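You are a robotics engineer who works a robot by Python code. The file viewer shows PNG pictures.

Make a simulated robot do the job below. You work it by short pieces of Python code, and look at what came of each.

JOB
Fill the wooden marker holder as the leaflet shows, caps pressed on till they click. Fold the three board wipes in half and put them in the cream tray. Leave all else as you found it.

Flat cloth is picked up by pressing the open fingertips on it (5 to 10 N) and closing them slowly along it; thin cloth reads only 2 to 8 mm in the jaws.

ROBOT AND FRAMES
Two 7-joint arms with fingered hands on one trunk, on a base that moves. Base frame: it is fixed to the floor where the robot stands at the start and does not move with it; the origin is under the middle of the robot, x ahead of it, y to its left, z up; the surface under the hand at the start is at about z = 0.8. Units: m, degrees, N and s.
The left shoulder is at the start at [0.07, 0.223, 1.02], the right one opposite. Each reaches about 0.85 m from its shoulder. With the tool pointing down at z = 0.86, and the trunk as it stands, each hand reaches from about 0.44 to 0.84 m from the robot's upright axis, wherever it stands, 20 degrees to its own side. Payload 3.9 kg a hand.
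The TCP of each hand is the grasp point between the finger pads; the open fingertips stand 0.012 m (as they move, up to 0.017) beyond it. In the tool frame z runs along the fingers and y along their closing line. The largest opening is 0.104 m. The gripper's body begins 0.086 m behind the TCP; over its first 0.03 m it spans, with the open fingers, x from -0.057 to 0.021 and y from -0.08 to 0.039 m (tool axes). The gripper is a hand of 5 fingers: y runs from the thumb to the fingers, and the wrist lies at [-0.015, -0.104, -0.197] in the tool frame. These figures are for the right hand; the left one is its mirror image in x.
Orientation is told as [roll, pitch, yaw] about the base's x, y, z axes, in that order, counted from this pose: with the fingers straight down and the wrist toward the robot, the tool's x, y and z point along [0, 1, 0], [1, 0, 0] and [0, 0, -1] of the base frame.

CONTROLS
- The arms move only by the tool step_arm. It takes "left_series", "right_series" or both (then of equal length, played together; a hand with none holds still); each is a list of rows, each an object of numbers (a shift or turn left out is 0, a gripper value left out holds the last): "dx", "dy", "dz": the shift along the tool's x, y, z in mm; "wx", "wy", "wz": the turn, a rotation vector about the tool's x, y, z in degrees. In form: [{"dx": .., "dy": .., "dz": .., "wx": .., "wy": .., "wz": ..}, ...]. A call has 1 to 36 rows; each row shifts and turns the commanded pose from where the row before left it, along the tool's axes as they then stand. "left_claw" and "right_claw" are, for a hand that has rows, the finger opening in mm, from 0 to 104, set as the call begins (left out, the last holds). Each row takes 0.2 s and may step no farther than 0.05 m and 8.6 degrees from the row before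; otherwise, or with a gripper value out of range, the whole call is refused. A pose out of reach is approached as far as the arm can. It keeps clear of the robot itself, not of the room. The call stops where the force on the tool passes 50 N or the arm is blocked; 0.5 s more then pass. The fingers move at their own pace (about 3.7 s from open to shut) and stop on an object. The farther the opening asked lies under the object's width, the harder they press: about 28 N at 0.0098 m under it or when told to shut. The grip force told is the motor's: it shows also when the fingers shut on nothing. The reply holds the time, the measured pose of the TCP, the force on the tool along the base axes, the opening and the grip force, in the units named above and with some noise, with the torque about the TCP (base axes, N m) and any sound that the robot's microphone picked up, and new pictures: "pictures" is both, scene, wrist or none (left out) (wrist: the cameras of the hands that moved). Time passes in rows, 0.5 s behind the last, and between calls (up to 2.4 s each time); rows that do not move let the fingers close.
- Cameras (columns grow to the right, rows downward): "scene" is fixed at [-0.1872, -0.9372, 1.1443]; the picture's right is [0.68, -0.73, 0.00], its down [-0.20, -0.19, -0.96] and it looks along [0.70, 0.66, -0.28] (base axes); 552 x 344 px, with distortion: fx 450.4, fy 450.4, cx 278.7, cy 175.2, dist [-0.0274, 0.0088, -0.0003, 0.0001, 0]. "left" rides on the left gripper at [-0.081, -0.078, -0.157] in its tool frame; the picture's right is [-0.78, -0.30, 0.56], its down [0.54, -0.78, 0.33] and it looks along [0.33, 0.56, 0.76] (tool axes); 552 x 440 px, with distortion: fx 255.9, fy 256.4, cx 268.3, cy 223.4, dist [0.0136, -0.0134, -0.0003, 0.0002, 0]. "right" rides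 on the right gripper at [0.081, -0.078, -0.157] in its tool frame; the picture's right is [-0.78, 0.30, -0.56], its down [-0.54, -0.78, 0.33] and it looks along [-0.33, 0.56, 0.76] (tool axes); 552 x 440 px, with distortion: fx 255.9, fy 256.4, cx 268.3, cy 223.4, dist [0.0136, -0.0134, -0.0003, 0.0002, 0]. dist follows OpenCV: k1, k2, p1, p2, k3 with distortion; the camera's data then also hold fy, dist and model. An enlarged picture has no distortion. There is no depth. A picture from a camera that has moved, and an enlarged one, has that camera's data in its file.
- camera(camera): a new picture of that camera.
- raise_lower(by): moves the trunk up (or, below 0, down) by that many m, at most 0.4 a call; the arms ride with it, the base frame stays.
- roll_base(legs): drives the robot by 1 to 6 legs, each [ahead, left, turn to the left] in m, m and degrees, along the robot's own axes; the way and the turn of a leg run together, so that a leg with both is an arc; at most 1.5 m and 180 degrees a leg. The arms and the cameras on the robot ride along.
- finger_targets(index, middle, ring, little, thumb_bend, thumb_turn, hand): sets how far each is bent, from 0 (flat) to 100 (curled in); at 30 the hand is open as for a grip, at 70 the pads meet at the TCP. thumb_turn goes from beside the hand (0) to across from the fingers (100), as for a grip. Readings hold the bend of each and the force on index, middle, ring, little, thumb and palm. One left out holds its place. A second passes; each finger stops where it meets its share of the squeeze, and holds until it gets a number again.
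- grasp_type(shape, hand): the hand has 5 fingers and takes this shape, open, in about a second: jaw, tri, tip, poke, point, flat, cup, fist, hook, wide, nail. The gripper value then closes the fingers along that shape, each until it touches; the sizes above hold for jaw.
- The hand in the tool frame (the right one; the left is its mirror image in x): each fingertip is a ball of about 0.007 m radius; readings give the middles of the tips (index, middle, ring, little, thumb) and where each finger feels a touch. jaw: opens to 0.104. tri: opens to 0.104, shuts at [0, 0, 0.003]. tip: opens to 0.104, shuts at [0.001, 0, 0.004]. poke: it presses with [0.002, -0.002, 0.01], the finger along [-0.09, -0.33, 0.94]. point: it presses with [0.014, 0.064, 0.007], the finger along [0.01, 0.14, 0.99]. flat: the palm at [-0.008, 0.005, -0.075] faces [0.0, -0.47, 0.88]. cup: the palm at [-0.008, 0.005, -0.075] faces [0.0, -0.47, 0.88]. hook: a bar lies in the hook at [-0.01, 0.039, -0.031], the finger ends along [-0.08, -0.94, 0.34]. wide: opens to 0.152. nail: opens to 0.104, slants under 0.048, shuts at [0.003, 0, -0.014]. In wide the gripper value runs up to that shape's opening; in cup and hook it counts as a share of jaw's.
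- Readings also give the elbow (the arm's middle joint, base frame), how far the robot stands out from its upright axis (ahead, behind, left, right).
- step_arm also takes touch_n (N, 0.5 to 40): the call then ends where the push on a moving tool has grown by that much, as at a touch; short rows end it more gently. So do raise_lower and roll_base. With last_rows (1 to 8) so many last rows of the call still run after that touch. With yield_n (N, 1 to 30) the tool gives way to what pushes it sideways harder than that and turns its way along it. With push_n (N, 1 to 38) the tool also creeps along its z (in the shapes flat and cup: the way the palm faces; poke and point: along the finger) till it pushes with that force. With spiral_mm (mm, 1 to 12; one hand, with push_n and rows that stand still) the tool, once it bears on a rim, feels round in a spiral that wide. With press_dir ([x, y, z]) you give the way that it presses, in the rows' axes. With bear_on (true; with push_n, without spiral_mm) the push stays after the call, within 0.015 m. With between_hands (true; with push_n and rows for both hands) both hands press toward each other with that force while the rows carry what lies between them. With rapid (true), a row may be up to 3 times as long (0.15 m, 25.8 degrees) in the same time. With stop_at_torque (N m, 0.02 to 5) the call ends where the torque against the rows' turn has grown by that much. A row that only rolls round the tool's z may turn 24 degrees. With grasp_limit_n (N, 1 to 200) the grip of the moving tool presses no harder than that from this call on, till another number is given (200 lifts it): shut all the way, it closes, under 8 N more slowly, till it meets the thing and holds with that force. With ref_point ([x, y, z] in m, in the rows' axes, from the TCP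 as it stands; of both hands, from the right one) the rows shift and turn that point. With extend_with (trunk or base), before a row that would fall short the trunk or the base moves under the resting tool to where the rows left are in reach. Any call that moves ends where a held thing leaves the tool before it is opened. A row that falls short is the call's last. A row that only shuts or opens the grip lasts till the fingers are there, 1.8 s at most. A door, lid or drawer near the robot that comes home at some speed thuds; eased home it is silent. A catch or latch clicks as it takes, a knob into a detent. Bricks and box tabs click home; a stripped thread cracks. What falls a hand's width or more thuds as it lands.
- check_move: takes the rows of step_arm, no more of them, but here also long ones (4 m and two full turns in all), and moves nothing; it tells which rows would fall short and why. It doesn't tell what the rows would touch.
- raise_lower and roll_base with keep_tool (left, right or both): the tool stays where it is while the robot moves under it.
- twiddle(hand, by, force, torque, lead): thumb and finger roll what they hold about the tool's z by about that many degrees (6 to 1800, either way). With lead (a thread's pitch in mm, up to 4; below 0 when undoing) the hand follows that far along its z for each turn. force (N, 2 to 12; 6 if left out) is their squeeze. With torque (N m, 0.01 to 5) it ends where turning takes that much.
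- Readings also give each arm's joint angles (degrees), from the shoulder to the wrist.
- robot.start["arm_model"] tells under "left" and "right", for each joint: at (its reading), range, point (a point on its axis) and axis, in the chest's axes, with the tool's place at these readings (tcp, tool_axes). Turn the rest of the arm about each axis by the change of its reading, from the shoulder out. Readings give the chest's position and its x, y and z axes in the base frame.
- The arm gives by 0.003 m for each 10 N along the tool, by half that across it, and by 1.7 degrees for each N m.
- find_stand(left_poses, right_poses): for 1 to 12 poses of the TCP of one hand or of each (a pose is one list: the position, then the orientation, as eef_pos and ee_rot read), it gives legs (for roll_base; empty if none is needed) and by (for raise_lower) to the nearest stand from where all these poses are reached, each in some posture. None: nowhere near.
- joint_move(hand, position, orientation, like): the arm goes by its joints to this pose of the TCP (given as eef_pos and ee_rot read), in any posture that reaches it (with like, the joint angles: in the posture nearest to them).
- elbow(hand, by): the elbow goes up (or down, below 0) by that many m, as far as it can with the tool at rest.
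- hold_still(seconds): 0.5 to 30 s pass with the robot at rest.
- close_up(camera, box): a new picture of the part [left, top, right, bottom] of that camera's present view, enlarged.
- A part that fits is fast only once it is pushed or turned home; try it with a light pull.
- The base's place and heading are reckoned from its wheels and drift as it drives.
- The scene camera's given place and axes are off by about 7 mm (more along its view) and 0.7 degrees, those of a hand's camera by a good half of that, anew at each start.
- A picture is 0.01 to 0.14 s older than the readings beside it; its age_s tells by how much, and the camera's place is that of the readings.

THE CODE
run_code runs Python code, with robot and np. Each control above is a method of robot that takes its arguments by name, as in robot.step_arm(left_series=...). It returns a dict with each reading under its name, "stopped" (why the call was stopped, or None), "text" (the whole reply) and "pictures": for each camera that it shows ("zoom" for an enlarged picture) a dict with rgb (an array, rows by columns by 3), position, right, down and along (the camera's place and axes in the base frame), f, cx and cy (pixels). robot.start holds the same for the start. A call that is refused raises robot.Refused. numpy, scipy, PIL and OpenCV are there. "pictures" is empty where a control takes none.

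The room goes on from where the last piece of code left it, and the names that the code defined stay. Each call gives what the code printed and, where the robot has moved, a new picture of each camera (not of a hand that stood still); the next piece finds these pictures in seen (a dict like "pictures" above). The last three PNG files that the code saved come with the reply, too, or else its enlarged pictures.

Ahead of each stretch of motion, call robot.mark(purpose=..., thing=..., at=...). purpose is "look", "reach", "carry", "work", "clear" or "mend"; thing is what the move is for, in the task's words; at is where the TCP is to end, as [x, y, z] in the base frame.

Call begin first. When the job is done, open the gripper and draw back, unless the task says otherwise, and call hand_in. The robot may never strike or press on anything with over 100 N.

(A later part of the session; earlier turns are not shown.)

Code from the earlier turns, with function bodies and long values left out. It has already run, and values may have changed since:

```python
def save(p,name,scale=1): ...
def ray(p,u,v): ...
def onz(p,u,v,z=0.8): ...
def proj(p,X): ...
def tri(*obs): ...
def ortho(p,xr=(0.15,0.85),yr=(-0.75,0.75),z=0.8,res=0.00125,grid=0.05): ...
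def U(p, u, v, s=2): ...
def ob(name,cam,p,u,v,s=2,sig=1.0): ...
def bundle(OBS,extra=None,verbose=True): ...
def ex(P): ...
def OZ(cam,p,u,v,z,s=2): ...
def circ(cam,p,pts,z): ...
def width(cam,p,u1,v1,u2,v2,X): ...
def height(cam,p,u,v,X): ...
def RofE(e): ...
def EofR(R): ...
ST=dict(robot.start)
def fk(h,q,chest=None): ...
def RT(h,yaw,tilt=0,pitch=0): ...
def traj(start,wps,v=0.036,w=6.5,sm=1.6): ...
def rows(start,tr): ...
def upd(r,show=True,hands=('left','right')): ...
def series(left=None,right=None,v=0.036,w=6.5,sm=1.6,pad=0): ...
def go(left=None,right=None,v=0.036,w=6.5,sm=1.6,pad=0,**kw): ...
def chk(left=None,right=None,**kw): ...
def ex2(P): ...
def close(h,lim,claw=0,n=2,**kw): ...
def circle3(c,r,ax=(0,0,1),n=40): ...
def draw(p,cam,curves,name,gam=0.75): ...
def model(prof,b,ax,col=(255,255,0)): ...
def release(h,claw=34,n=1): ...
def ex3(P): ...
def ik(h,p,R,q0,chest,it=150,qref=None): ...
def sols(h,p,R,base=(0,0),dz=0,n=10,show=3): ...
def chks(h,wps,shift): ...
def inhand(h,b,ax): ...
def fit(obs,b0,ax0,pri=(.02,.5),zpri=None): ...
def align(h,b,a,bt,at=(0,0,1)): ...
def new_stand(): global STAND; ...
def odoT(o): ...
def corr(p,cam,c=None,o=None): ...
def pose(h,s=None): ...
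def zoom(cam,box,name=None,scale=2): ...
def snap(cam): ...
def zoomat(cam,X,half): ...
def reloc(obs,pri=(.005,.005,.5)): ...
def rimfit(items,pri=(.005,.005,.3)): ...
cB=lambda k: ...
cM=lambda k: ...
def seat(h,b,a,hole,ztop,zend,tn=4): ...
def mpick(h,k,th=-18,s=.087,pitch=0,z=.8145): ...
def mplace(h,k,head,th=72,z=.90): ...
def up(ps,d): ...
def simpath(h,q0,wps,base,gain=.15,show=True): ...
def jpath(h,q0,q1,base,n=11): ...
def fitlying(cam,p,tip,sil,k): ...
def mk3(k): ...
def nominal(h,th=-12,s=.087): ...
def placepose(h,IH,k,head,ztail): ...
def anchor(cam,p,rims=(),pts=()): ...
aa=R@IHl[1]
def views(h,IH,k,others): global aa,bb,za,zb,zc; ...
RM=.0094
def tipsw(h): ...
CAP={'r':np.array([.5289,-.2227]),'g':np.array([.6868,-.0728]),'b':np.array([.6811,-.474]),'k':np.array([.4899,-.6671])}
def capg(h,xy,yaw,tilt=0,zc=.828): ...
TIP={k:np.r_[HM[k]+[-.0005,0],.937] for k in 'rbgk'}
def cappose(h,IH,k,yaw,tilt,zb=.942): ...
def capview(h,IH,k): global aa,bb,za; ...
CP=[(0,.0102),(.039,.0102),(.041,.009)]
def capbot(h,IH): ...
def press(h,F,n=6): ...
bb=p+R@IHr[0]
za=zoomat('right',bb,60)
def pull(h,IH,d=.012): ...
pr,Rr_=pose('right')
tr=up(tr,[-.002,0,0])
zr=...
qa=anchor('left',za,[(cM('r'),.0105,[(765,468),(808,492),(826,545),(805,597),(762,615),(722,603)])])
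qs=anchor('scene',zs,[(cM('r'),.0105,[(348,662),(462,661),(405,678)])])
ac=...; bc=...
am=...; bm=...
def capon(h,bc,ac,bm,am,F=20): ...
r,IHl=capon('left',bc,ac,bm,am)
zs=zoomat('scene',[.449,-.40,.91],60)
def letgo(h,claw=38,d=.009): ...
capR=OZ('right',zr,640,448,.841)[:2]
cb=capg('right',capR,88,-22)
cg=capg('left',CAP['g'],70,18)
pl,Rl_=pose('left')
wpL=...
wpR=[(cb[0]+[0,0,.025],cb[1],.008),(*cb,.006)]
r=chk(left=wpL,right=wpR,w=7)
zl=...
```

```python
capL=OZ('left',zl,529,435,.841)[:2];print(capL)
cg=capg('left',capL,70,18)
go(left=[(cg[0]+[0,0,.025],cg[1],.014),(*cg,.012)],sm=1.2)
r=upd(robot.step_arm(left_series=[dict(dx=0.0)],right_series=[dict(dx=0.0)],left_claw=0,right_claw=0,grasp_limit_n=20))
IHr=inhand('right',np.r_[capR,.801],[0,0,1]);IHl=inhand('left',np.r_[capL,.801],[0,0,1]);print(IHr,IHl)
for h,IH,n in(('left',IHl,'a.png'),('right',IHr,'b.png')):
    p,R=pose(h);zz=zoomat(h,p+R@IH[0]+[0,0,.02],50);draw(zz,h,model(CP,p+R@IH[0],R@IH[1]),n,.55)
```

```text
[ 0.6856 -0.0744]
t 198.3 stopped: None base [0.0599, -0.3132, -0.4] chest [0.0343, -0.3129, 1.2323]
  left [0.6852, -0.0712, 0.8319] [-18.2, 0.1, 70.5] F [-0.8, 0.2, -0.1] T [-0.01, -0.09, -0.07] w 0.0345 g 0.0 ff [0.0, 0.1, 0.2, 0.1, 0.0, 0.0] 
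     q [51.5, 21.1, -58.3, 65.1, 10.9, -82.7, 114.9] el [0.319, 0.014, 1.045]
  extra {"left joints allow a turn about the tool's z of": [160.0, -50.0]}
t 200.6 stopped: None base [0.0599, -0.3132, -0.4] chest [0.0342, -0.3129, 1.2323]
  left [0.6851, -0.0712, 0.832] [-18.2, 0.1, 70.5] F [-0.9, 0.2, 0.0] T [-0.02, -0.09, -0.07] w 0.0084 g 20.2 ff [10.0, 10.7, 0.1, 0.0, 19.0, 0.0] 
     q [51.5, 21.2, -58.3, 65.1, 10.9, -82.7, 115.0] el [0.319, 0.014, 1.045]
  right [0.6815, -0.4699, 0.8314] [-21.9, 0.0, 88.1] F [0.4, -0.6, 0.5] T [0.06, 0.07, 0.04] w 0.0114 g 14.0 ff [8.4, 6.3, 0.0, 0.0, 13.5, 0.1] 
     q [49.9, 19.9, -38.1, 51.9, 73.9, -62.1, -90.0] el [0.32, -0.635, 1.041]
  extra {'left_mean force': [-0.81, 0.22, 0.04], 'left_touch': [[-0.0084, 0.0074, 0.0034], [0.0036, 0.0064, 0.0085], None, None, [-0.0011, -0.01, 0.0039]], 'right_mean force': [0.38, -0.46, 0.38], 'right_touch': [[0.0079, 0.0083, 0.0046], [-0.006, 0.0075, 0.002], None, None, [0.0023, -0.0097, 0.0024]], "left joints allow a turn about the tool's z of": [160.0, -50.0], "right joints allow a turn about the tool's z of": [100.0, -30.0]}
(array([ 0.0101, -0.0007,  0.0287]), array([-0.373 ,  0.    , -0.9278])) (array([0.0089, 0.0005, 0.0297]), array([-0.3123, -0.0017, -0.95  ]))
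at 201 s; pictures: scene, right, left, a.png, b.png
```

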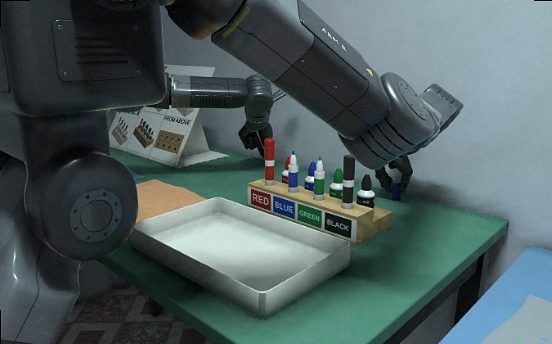

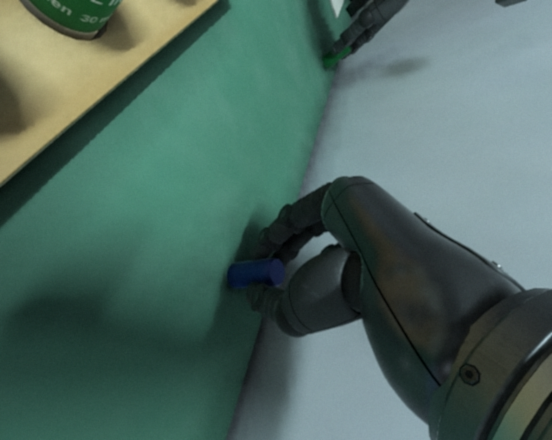

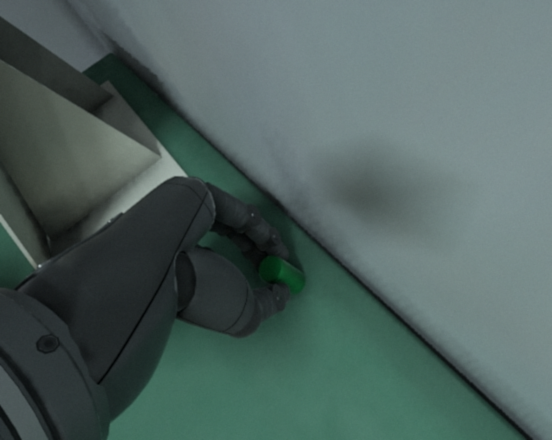

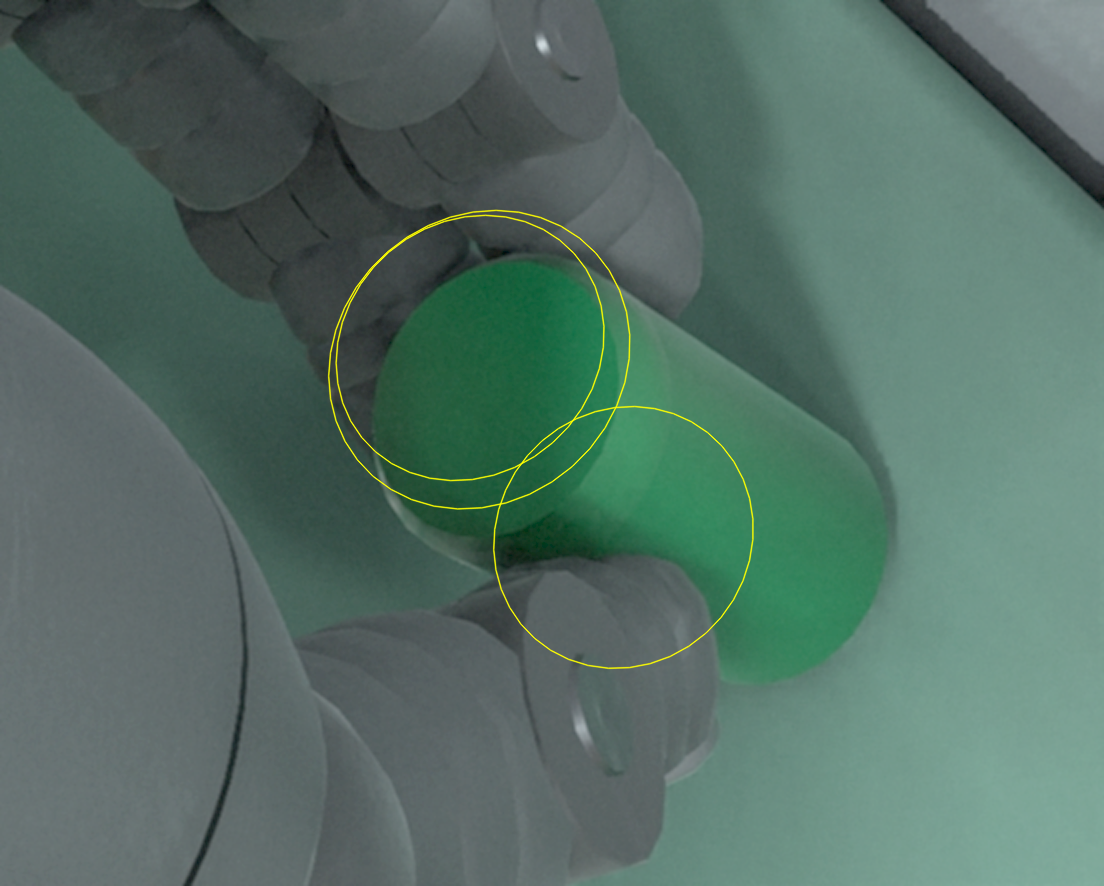

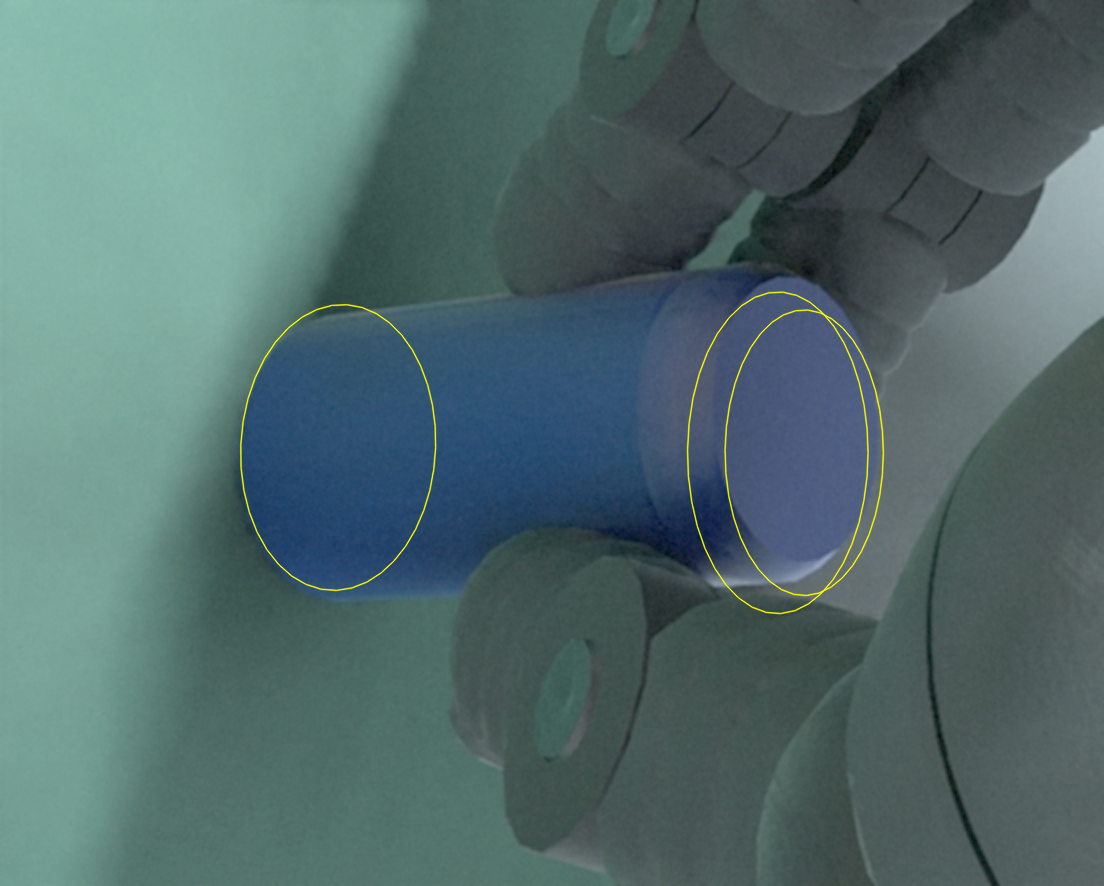

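```python
p,R=pose('right');z_=zz
b,a=fit([('cir','right',z_,0,.0102,[(295,322),(241,450),(280,570),(335,601)]),('sil','right',z_,.0102,[(450,300),(640,273),(450,594),(740,586)]),('cir','right',z_,.041,.009,[(780,277),(715,410),(790,560),(840,540),(850,335)])],p+R@IHr[0],R@IHr[1],pri=(.01,.2),zpri=.001)
IHr=inhand('right',b,a);print(IHr)
p,R=pose('left');z_=zoomat('left',p+R@IHl[0]+[0,0,.02],50)
b,a=fit([('cir','left',z_,0,.0102,[(850,445),(888,535),(850,640),(765,684)]),('sil','left',z_,.0102,[(700,338),(800,405),(450,552)]),('cir','left',z_,.041,.009,[(374,420),(420,305),(525,260),(618,385),(570,495),(470,535)])],p+R@IHl[0],R@IHl[1],pri=(.01,.3),zpri=.001)
IHl=inhand('left',b,a);print(IHl)
tb=cappose('right',IHr,'b',30,-22,.944)
tg=cappose('left',IHl,'g',-15,8,.944)
pl,Rl_=pose('left');pr,Rr_=pose('right')
wpR=[(pr+[-.003,0,.04],Rr_,.02),(pr+[-.02,0,.15],Rr_),([.50,-.39,1.005],tb[1]),(tb[0]+[.003,0,.018],tb[1],.025),(*tb,.014)]
wpL=[(pl+[-.004,0,.04],Rl_,.02),([.62,-.10,.94],RT('left',45,14)),([.52,-.13,.99],tg[1])]
r=chk(left=wpL,right=wpR,w=7)
if 'every row is in reach' in r:
    robot.mark(purpose="carry",thing="blue cap (green one lifted too)",at=tb[0].tolist())
    go(left=wpL,right=wpR,w=7)
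    capview('right',IHr,'b')
    zs=zoomat('scene',[.449,-.38,.925],50);draw(zs,'scene',model(CP,bb,aa),'c.png')
    zl=zoomat('left',[.449,-.376,.93],48);draw(zl,'left',model(CP,bb,aa),'b.png')
```

```text
fit base [ 0.6819 -0.4744  0.8007] axis [-0.0471  0.0509  0.9976] tilt 4.0 res(mm) [ 0.2 -0.2 -0.1  0.2 -0.1  0.2 -0.   0.2  0.  -0.2  0.  -0.2 -0.3]
(array([ 0.0097, -0.0011,  0.0292]), array([-0.3268,  0.0491, -0.9438]))
fit base [ 0.693  -0.0825  0.8011] axis [-0.2002  0.1158  0.9729] tilt 13.4 res(mm) [-0.1 -0.1  0.1  0.1  0.1  0.1 -0.1  0.1 -0.1 -0.  -0.1  0.1  0.1]
(array([-0.0003, -0.0046,  0.0327]), array([-0.0878,  0.0401, -0.9953]))
rows 19
every row is in reach
left fingertips at the last pose, as now bent (base frame): [[0.528, -0.14, 0.987], [0.532, -0.124, 0.985], [0.52, -0.095, 1.051], [0.522, -0.084, 1.055], [0.506, -0.123, 0.987]]
right fingertips at the last pose, as now bent (base frame): [[0.456, -0.361, 0.968], [0.462, -0.376, 0.975], [0.442, -0.382, 1.04], [0.445, -0.39, 1.049], [0.436, -0.382, 0.971]]
t 205.8 stopped: None base [0.0599, -0.3132, -0.4] chest [0.0325, -0.3117, 1.2324]
  left [0.5205, -0.1275, 0.9896] [-5.0, -2.2, -15.2] F [-0.5, 0.1, -0.5] T [-0.04, -0.07, -0.01] w 0.0054 g 20.1 ff [13.2, 1.1, 0.1, 0.0, 13.7, 0.0] 
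     q [57.7, 55.8, -60.1, 119.3, 51.6, -68.2, 46.2] el [0.242, 0.172, 1.134]
  right [0.4482, -0.3739, 0.9743] [-19.1, -3.0, 30.4] F [0.5, -0.4, 0.2] T [0.09, 0.09, 0.05] w 0.0096 g 13.8 ff [8.9, 5.4, 0.0, 0.0, 12.7, 0.0] 
     q [37.0, 20.0, -52.6, 130.8, 9.8, -105.7, 24.2] el [0.269, -0.632, 0.988]
  extra {'left_touch': [[-0.0116, 0.0097, 0.0042], [0.0034, 0.0044, 0.0036], None, None, [-0.0012, -0.0066, 0.0018]], 'right_touch': [[0.0079, 0.0088, 0.0044], [-0.0058, 0.0076, 0.003], None, None, [0.0006, -0.0096, 0.0026]], "left joints allow a turn about the tool's z of": [200.0, -120.0], "right joints allow a turn about the tool's z of": [50.0, -240.0]}
at 206 s; pictures: scene, right, left, a.png, c.png, b.png
```

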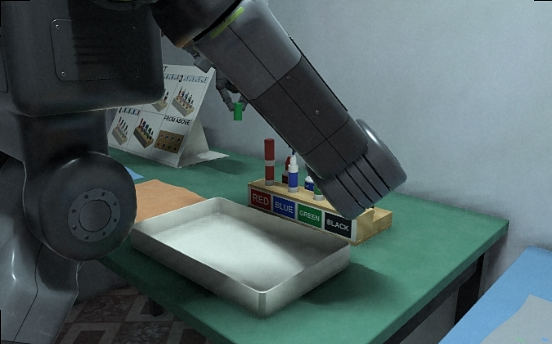

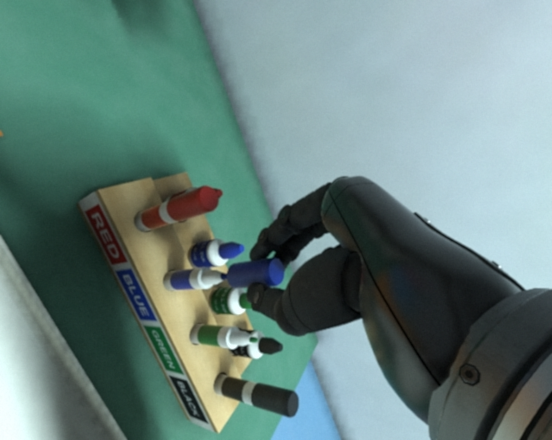

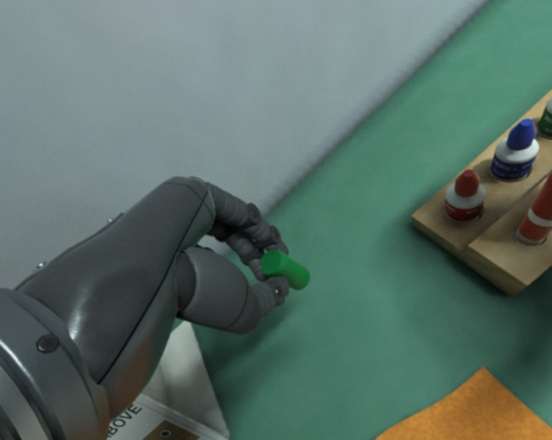

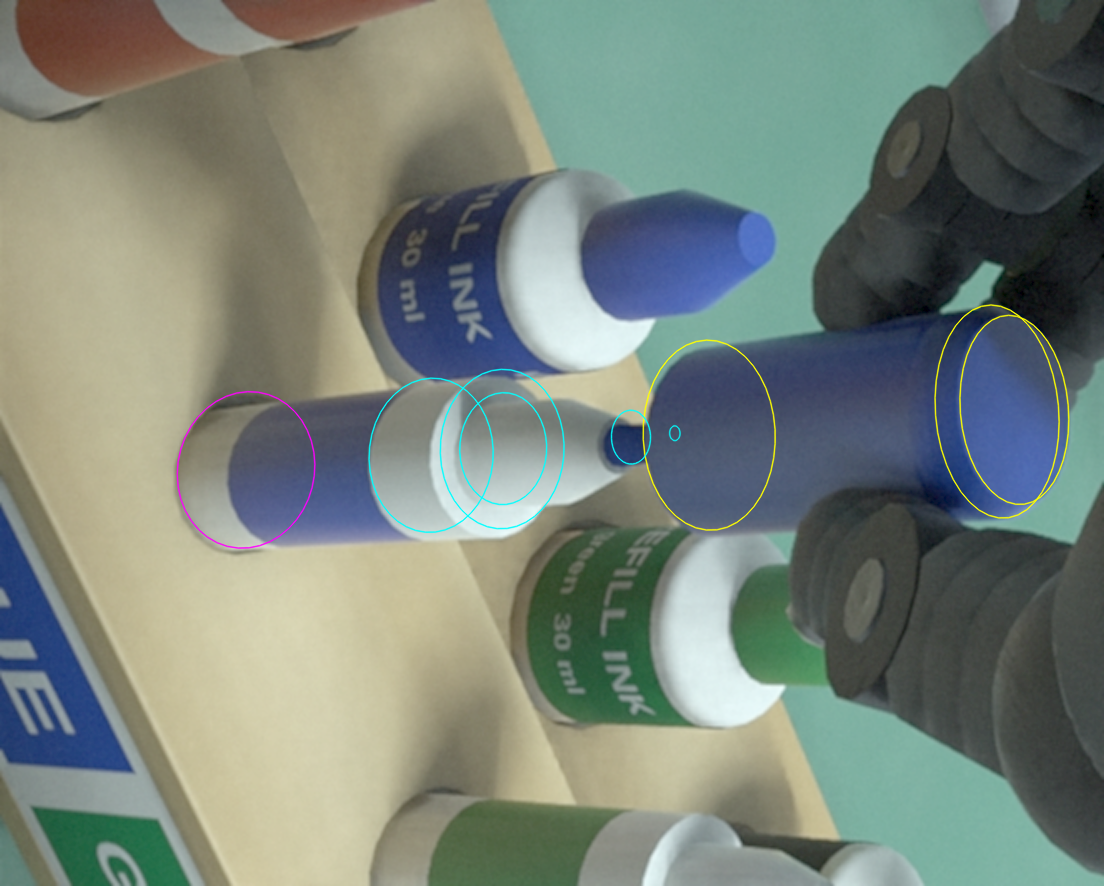

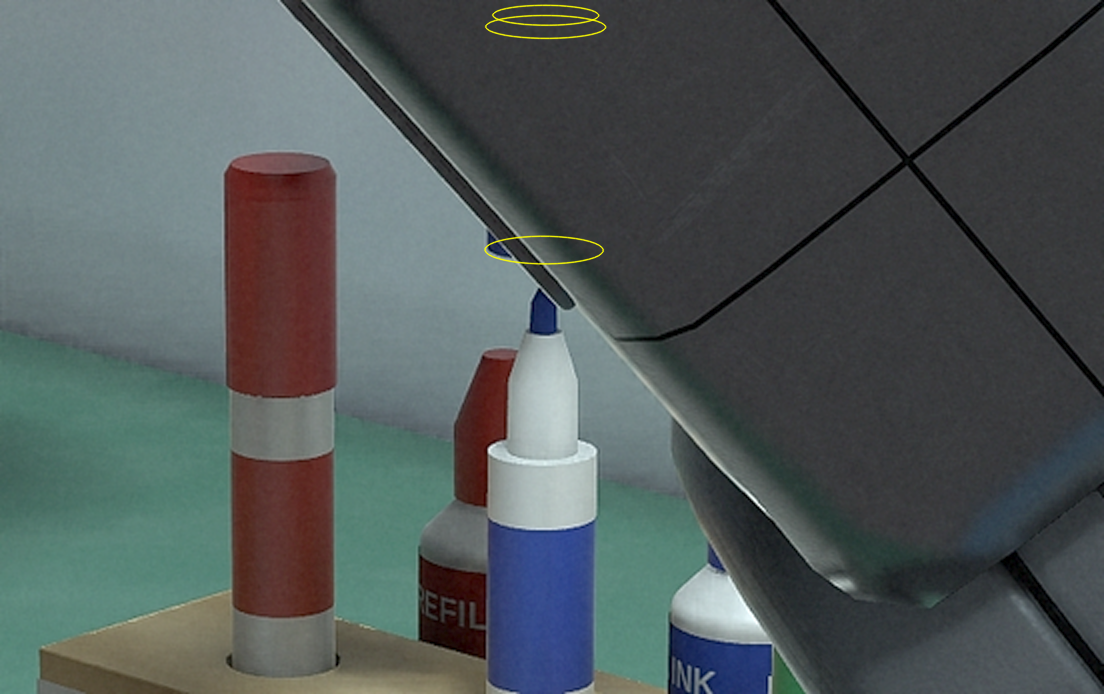

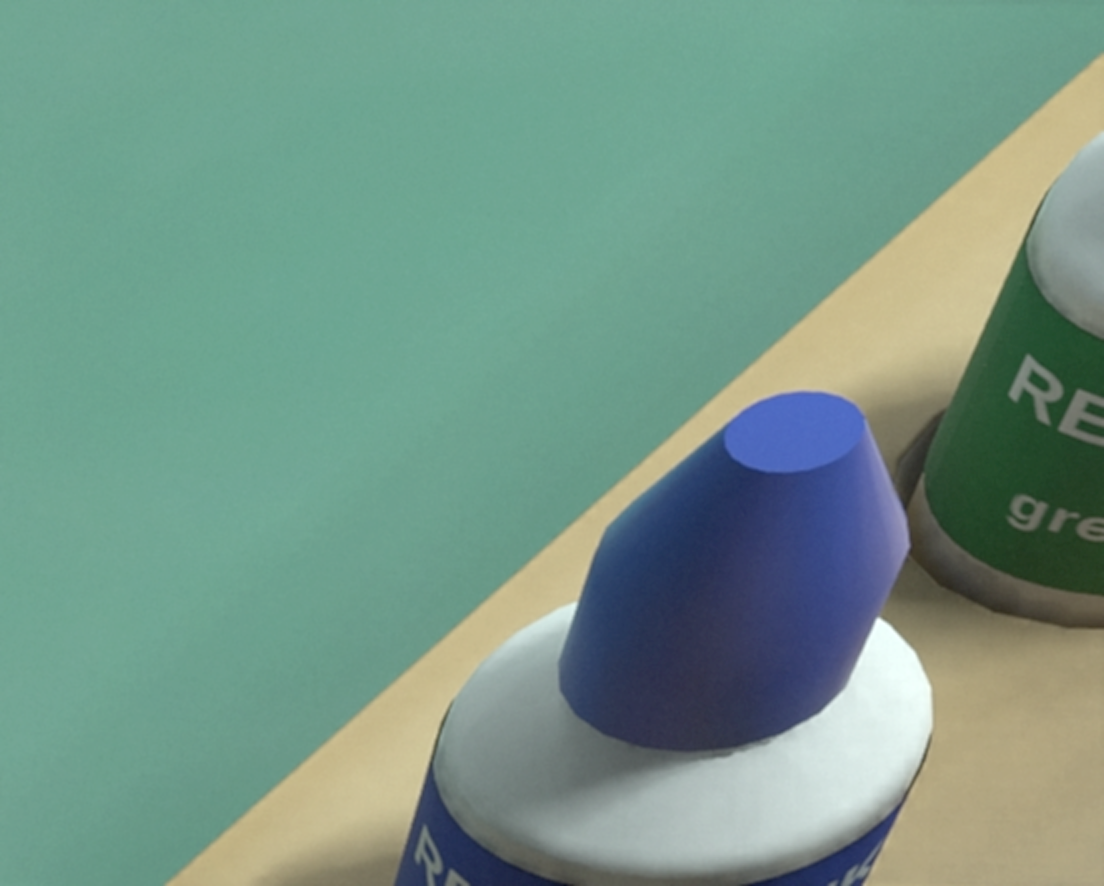

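```python
zb_blue=za;bb_blue,aa_blue=bb.copy(),aa.copy();zs_blue=zs
p,R=pose('left');bl=p+R@IHl[0];al=R@IHl[1]
zl=zoomat('left',bl+[0,0,.02],50);draw(zl,'left',model(CP,bl,al),'a.png',.55)
zs=zoomat('scene',bl+[0,0,.03],46);draw(zs,'scene',model(CP,bl,al),'b.png',.55)
print(ST['left_fingertips'],ST['left_bend'])
```

```text
[[-0.0128, 0.0118, 0.0039], [0.0085, 0.0063, 0.0045], [0.0263, -0.005, -0.0653], [0.0363, -0.0058, -0.0707], [0.0011, -0.0104, 0.001]] [65.0, 70.0, 100.0, 100.0, 65.0, 100.0]
at 206 s; pictures: a.png, b.png
```

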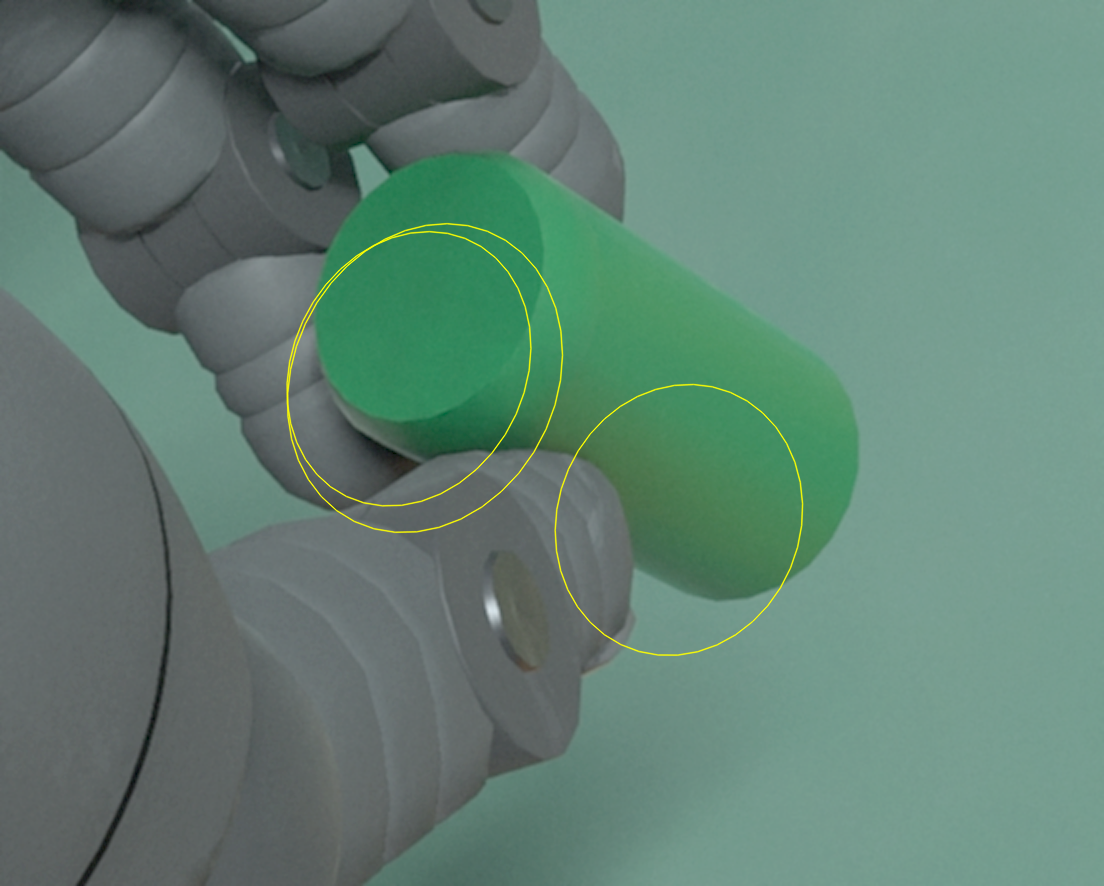

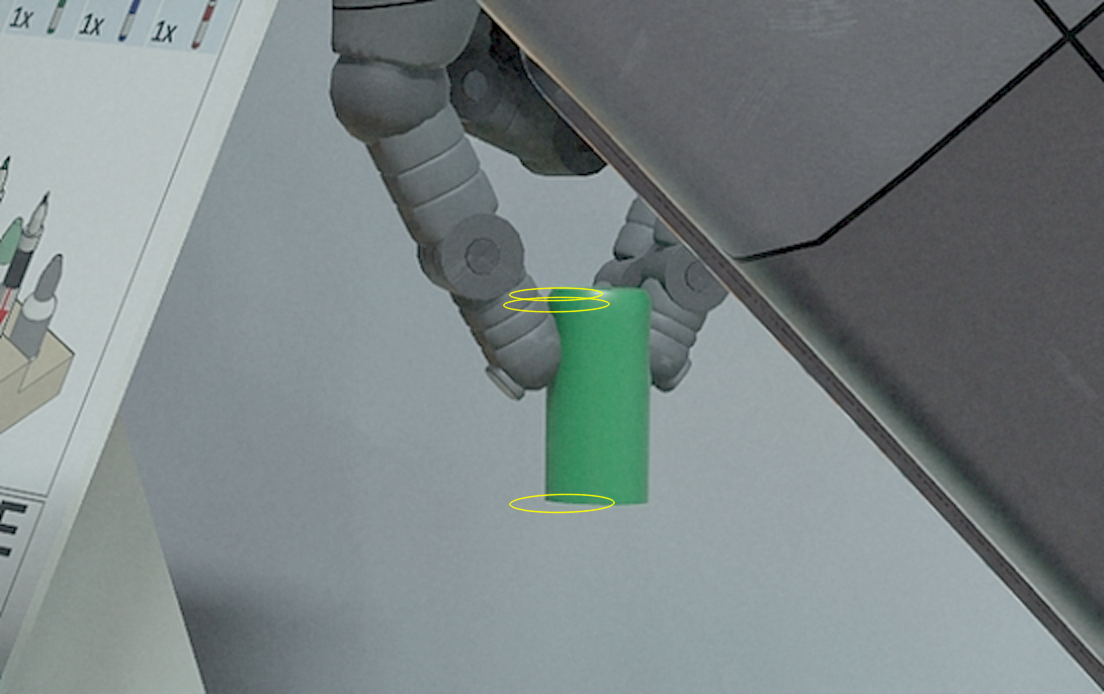

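```python
za=zb_blue
qa=anchor('right',za,[(cM('b'),.0105,[(177,470),(205,408),(240,395),(235,551),(272,546)])])
bc,ac=fit([('cir',None,qa,0,.0102,[(680,352),(647,430),(670,515),(710,533)]),('sil',None,qa,.0102,[(800,335),(920,316),(780,530)]),('cir',None,qa,.041,.009,[(1005,317),(962,410),(1020,507),(1070,420)])],bb_blue,aa_blue,pri=(.01,.1),zpri=.001)
bm,am=fit([('cir',None,qa,.0875,RM,[(369,455),(390,400),(395,525)]),('cir',None,qa,.100,RM,[(431,455),(495,378),(500,537)]),('cir',None,qa,.0578,RM,[(228,470),(262,540)])],TIP['b']-[0,0,.1295],[0,0,1],pri=(.002,.02),zpri=.0007)
print('cap',bc,'shoulder',bm+am*.1)
robot.mark(purpose="work",thing="blue cap pressed on",at=[.449,-.376,.938])
r,IHr=capon('right',bc,ac,bm,am)
```

```text
right anchor shift mm [ 0.5  0.3 -0.4] res [-0.1  0.4  0.1 -0.   0.3]
fit base [ 0.4479 -0.3769  0.9432] axis [0.0016 0.0016 1.    ] tilt 0.1 res(mm) [ 0.1 -0.3  0.2 -0.1 -0.3  0.  -0.1  0.1  0.   0.  -0. ]
fit base [ 0.4482 -0.3768  0.8075] axis [-0.0055  0.0007  1.    ] tilt 0.3 res(mm) [-0.2  0.3 -0.2  0.2 -0.2  0.1 -0.1  0.1]
cap [ 0.4479 -0.3769  0.9432] shoulder [ 0.4477 -0.3767  0.9075]
t 208.1 stopped: None base [0.0599, -0.3132, -0.4] chest [0.032, -0.3116, 1.2325]
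  right [0.4476, -0.3734, 0.939] [-19.2, -3.1, 30.4] F [0.8, -0.6, 3.6] T [0.12, 0.1, 0.05] w 0.0099 g 19.5 ff [10.0, 6.3, 0.0, 0.0, 14.0, 0.1] 
     q [32.9, 22.1, -55.0, 128.7, 6.0, -99.5, 25.3] el [0.248, -0.643, 0.977]
  extra {'left_touch': [[-0.0102, 0.0121, 0.0048], [0.0043, 0.0032, 0.0042], None, None, [-0.002, -0.0066, 0.0021]], 'right_touch': [[0.0076, 0.0081, 0.0049], [-0.0057, 0.007, 0.0029], None, None, [0.0008, -0.0096, 0.0026]], "right joints allow a turn about the tool's z of": [60.0, -240.0]}
cap bottom [ 0.4474 -0.3764  0.9079]
t 209.7 stopped: None base [0.0599, -0.3132, -0.4] chest [0.0307, -0.3114, 1.2325]
  right [0.4482, -0.3722, 0.9347] [-19.1, -3.9, 30.4] F [1.3, -0.3, 19.2] T [0.18, 0.05, 0.02] w 0.0105 g 20.0 ff [14.5, 13.3, 0.0, 0.1, 18.4, 0.1] 
     q [32.1, 22.4, -55.3, 128.3, 4.9, -97.8, 25.6] el [0.244, -0.645, 0.975]
  extra {'left_mean force': [-0.18, 0.26, -0.36], 'left_touch': [[-0.0097, 0.0102, 0.005], [0.0029, 0.0032, 0.0033], None, None, [-0.003, -0.0062, 0.0022]], 'right_mean force': [0.87, -0.42, 14.37], 'right_touch': [[0.0073, 0.0071, 0.0041], [-0.0052, 0.008, 0.0008], None, None, [-0.0033, -0.0079, 0.0018]], "right joints allow a turn about the tool's z of": [70.0, -240.0], 'heard': 'snap'}
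["right joints allow a turn about the tool's z of: [70.0, -240.0]", 'heard: snap']
cap bottom [ 0.4483 -0.3749  0.9036]
at 210 s; pictures: scene, right, left, a.png
```

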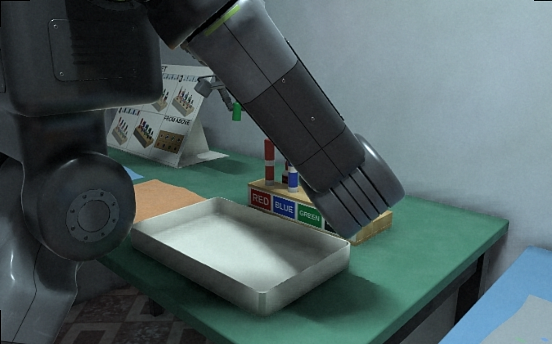

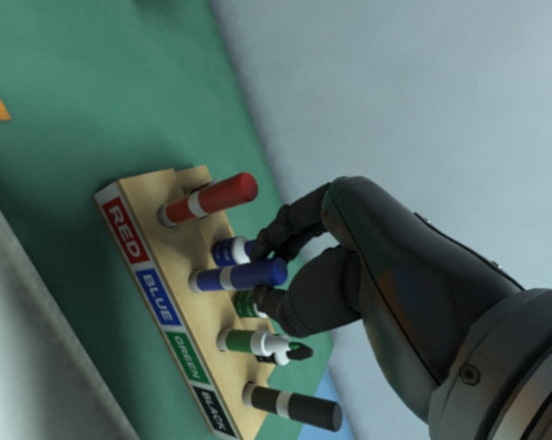

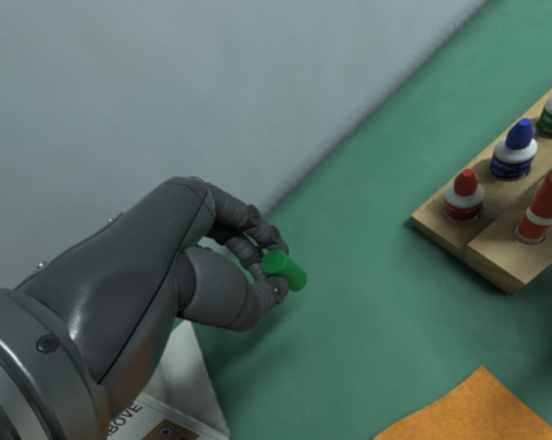

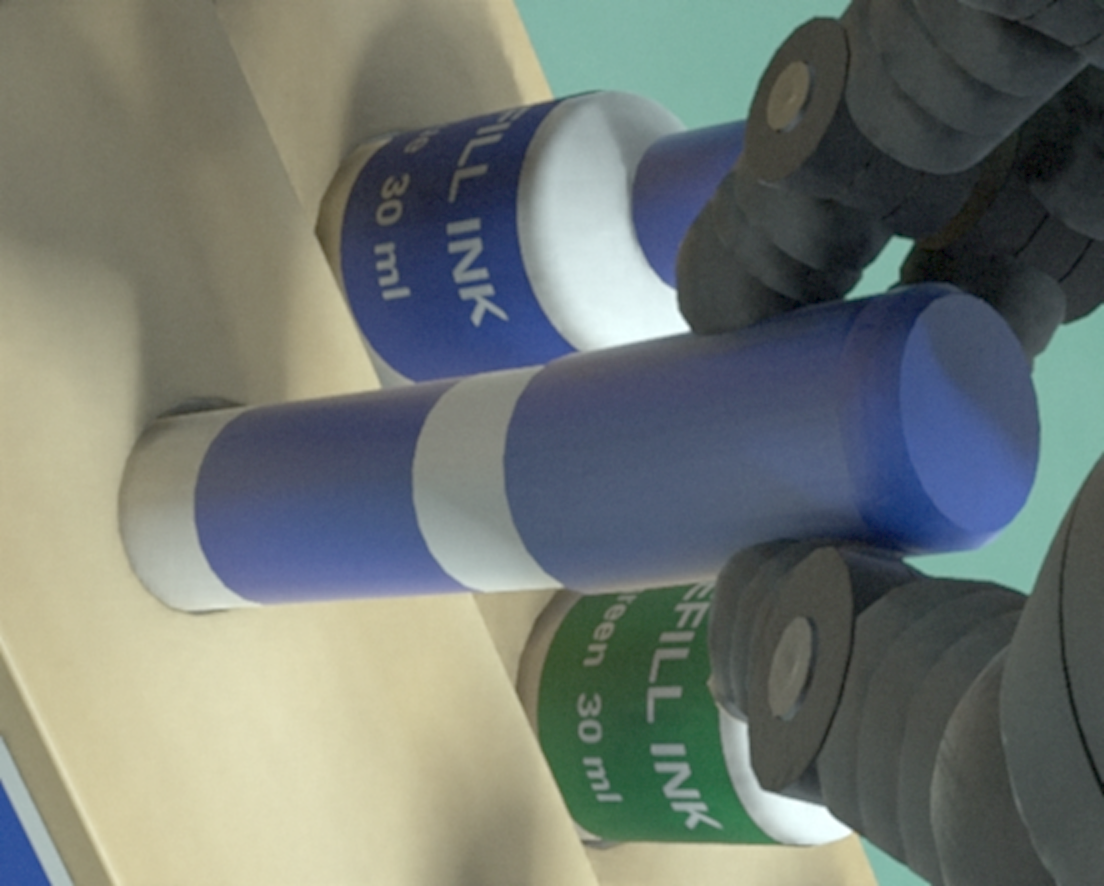

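```python
robot.mark(purpose="clear",thing="blue cap",at=[.46,-.70,1.03])
letgo('right',36,.011)
p,R=pose('left');bl=p+R@IHl[0];al=R@IHl[1]
zl=zoomat('left',bl+[0,0,.02],50);draw(zl,'left',[],'a.png',.55)
print(ST['left_fingertips'],ST['left_finger forces'])
```

```text
t 211.0 stopped: None base [0.0599, -0.3132, -0.4] chest [0.0324, -0.3116, 1.2324]
  right [0.4476, -0.3741, 0.9357] [-19.4, -3.0, 30.3] F [0.5, -0.3, -0.1] T [0.07, 0.07, 0.02] w 0.0351 g 0.1 ff [0.1, 0.0, 0.0, 0.1, 0.0, 0.0] 
     q [32.5, 22.1, -55.2, 128.5, 5.5, -99.2, 25.2] el [0.247, -0.6431, 0.976]
  extra {'left_mean force': [-0.22, 0.14, -0.31], 'left_touch': [[-0.0102, 0.0115, 0.005], [0.0033, 0.0017, 0.0026], None, None, [-0.004, -0.0063, 0.0024]], 'right_mean force': [0.65, -0.3, 0.13], "right joints allow a turn about the tool's z of": [70.0, -240.0]}
[[-0.0104, 0.0157, 0.0055], [0.0086, 0.0019, 0.0033], [0.0263, -0.005, -0.0653], [0.0363, -0.0058, -0.0707], [-0.002, -0.0114, 0.002]] [20.7, 1.0, 0.0, 0.1, 19.7, 0.0]
at 211 s; pictures: scene, right, a.png
```

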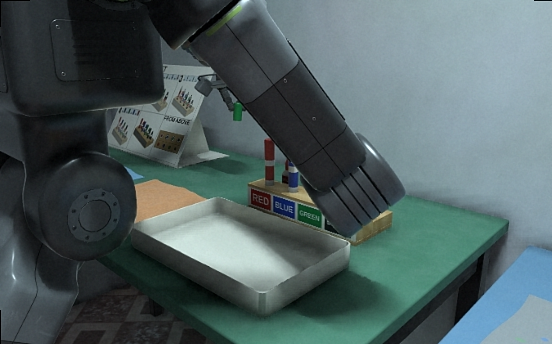

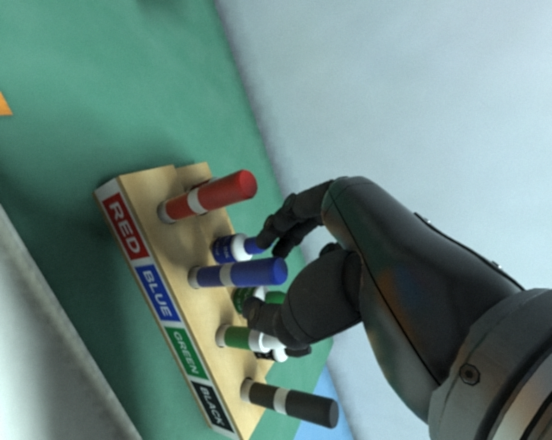

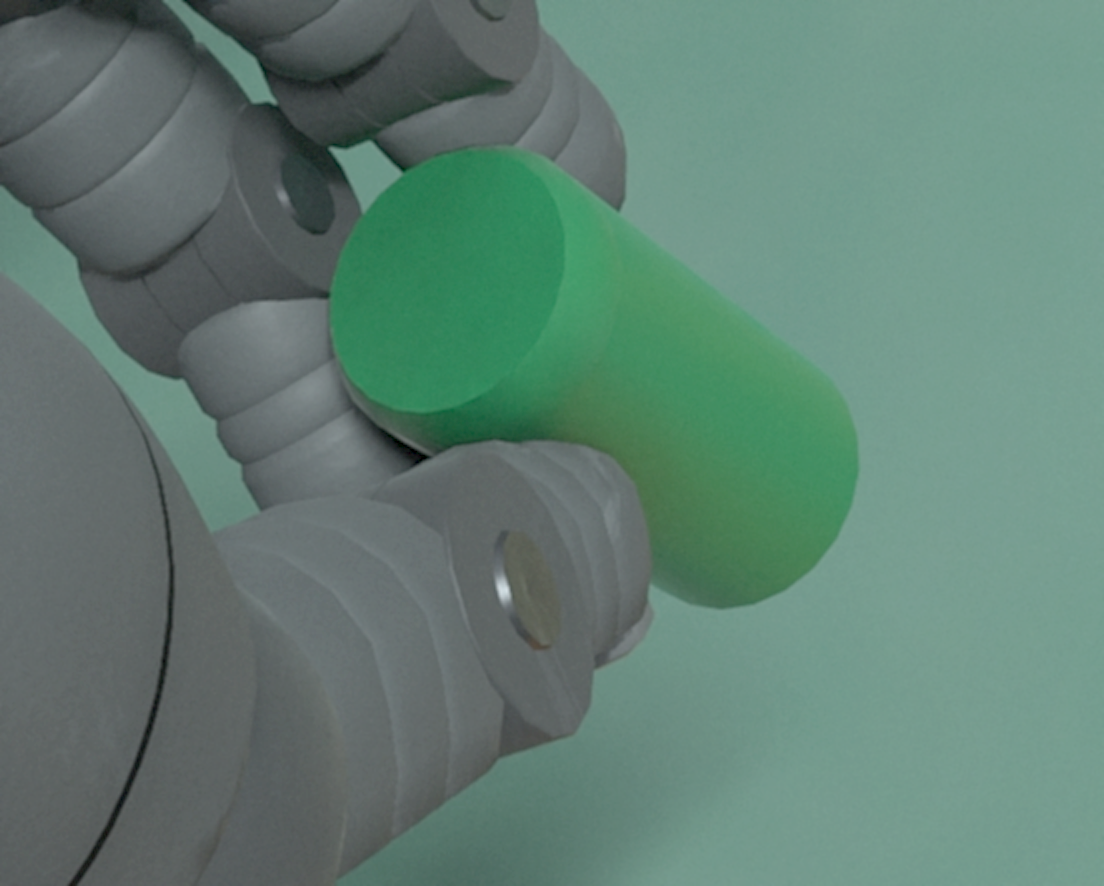

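```python
b,a=fit([('cir','left',zl,0,.0102,[(825,373),(858,460),(820,560),(720,608)]),('sil','left',zl,.0102,[(650,235),(760,322),(400,442),(665,593)]),('cir','left',zl,.041,.009,[(331,310),(385,190),(490,149),(565,260),(510,370),(420,413)])],bl+[0,0,.001],al,pri=(.01,.3),zpri=.0015)
IHl=inhand('left',b,a);print(IHl)
tg=cappose('left',IHl,'g',-18,6,.944);tg=up(tg,[-.003,.001,0])
pl,Rl_=pose('left');pr,Rr_=pose('right')
wpR=[(pr+[0,0,.055],Rr_,.025),([.46,-.70,1.03],RT('right',25,0),.04)]
wpL=[([.515,-.17,1.0],tg[1],.012),([.475,-.40,1.005],tg[1],.03),(tg[0]+[.002,0,.02],tg[1],.022),(*tg,.014)]
r=chk(left=wpL,right=wpR,w=7)
if 'every row is in reach' in r:
    robot.mark(purpose="carry",thing="green cap",at=tg[0].tolist())
    go(left=wpL,right=wpR,w=7)
    capview('left',IHl,'g')
    zs=zoomat('scene',[.449,-.43,.93],50);draw(zs,'scene',model(CP,bb,aa),'c.png')
    zr=zoomat('right',[.449,-.44,.93],48);draw(zr,'right',model(CP,bb,aa),'b.png')
```

```text
fit base [ 0.5151 -0.1379  0.9576] axis [0.0816 0.0016 0.9967] tilt 4.7 res(mm) [-0.   0.   0.1 -0.   0.1 -0.   0.2 -0.  -0.2 -0.2  0.  -0.1 -0.2  0. ]
(array([-0.0059, -0.0038,  0.0328]), array([-0.0635,  0.1182, -0.991 ]))
rows 17
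every row is in reach
left fingertips at the last pose, as now bent (base frame): [[0.461, -0.445, 0.972], [0.455, -0.421, 0.972], [0.447, -0.397, 1.039], [0.449, -0.385, 1.043], [0.439, -0.428, 0.972]]
right fingertips at the last pose, as now bent (base frame): [[0.48, -0.679, 1.024], [0.488, -0.694, 1.024], [0.466, -0.723, 1.087], [0.47, -0.735, 1.093], [0.439, -0.709, 1.025]]
t 215.6 stopped: None base [0.0599, -0.3132, -0.4] chest [0.0322, -0.3153, 1.2326]
  left [0.4499, -0.4294, 0.9758] [-3.6, -6.6, -17.8] F [-0.4, 0.1, -0.2] T [-0.01, -0.05, -0.01] w 0.0021 g 20.0 ff [18.8, 1.5, 0.0, 0.0, 18.4, 0.1] 
     q [60.2, 6.1, -76.8, 111.4, 22.0, -93.5, 72.0] el [0.356, -0.073, 1.071]
  right [0.4615, -0.6968, 1.0281] [0.3, -0.1, 24.9] F [0.3, -0.4, -0.1] T [0.07, 0.04, 0.04] w 0.0366 g 0.0 ff [0.0, 0.0, 0.0, 0.0, 0.0, 0.0] 
     q [10.4, 57.9, 12.9, 115.5, 71.8, -86.1, -5.7] el [0.122, -0.816, 1.069]
  extra {'left_touch': [[-0.0103, 0.0104, 0.005], [0.0036, 0.002, 0.0035], None, None, [-0.0034, -0.0072, 0.0028]], "left joints allow a turn about the tool's z of": [230.0, -30.0], "right joints allow a turn about the tool's z of": [80.0, -180.0]}
at 216 s; pictures: scene, right, left, a.png, c.png, b.png
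```

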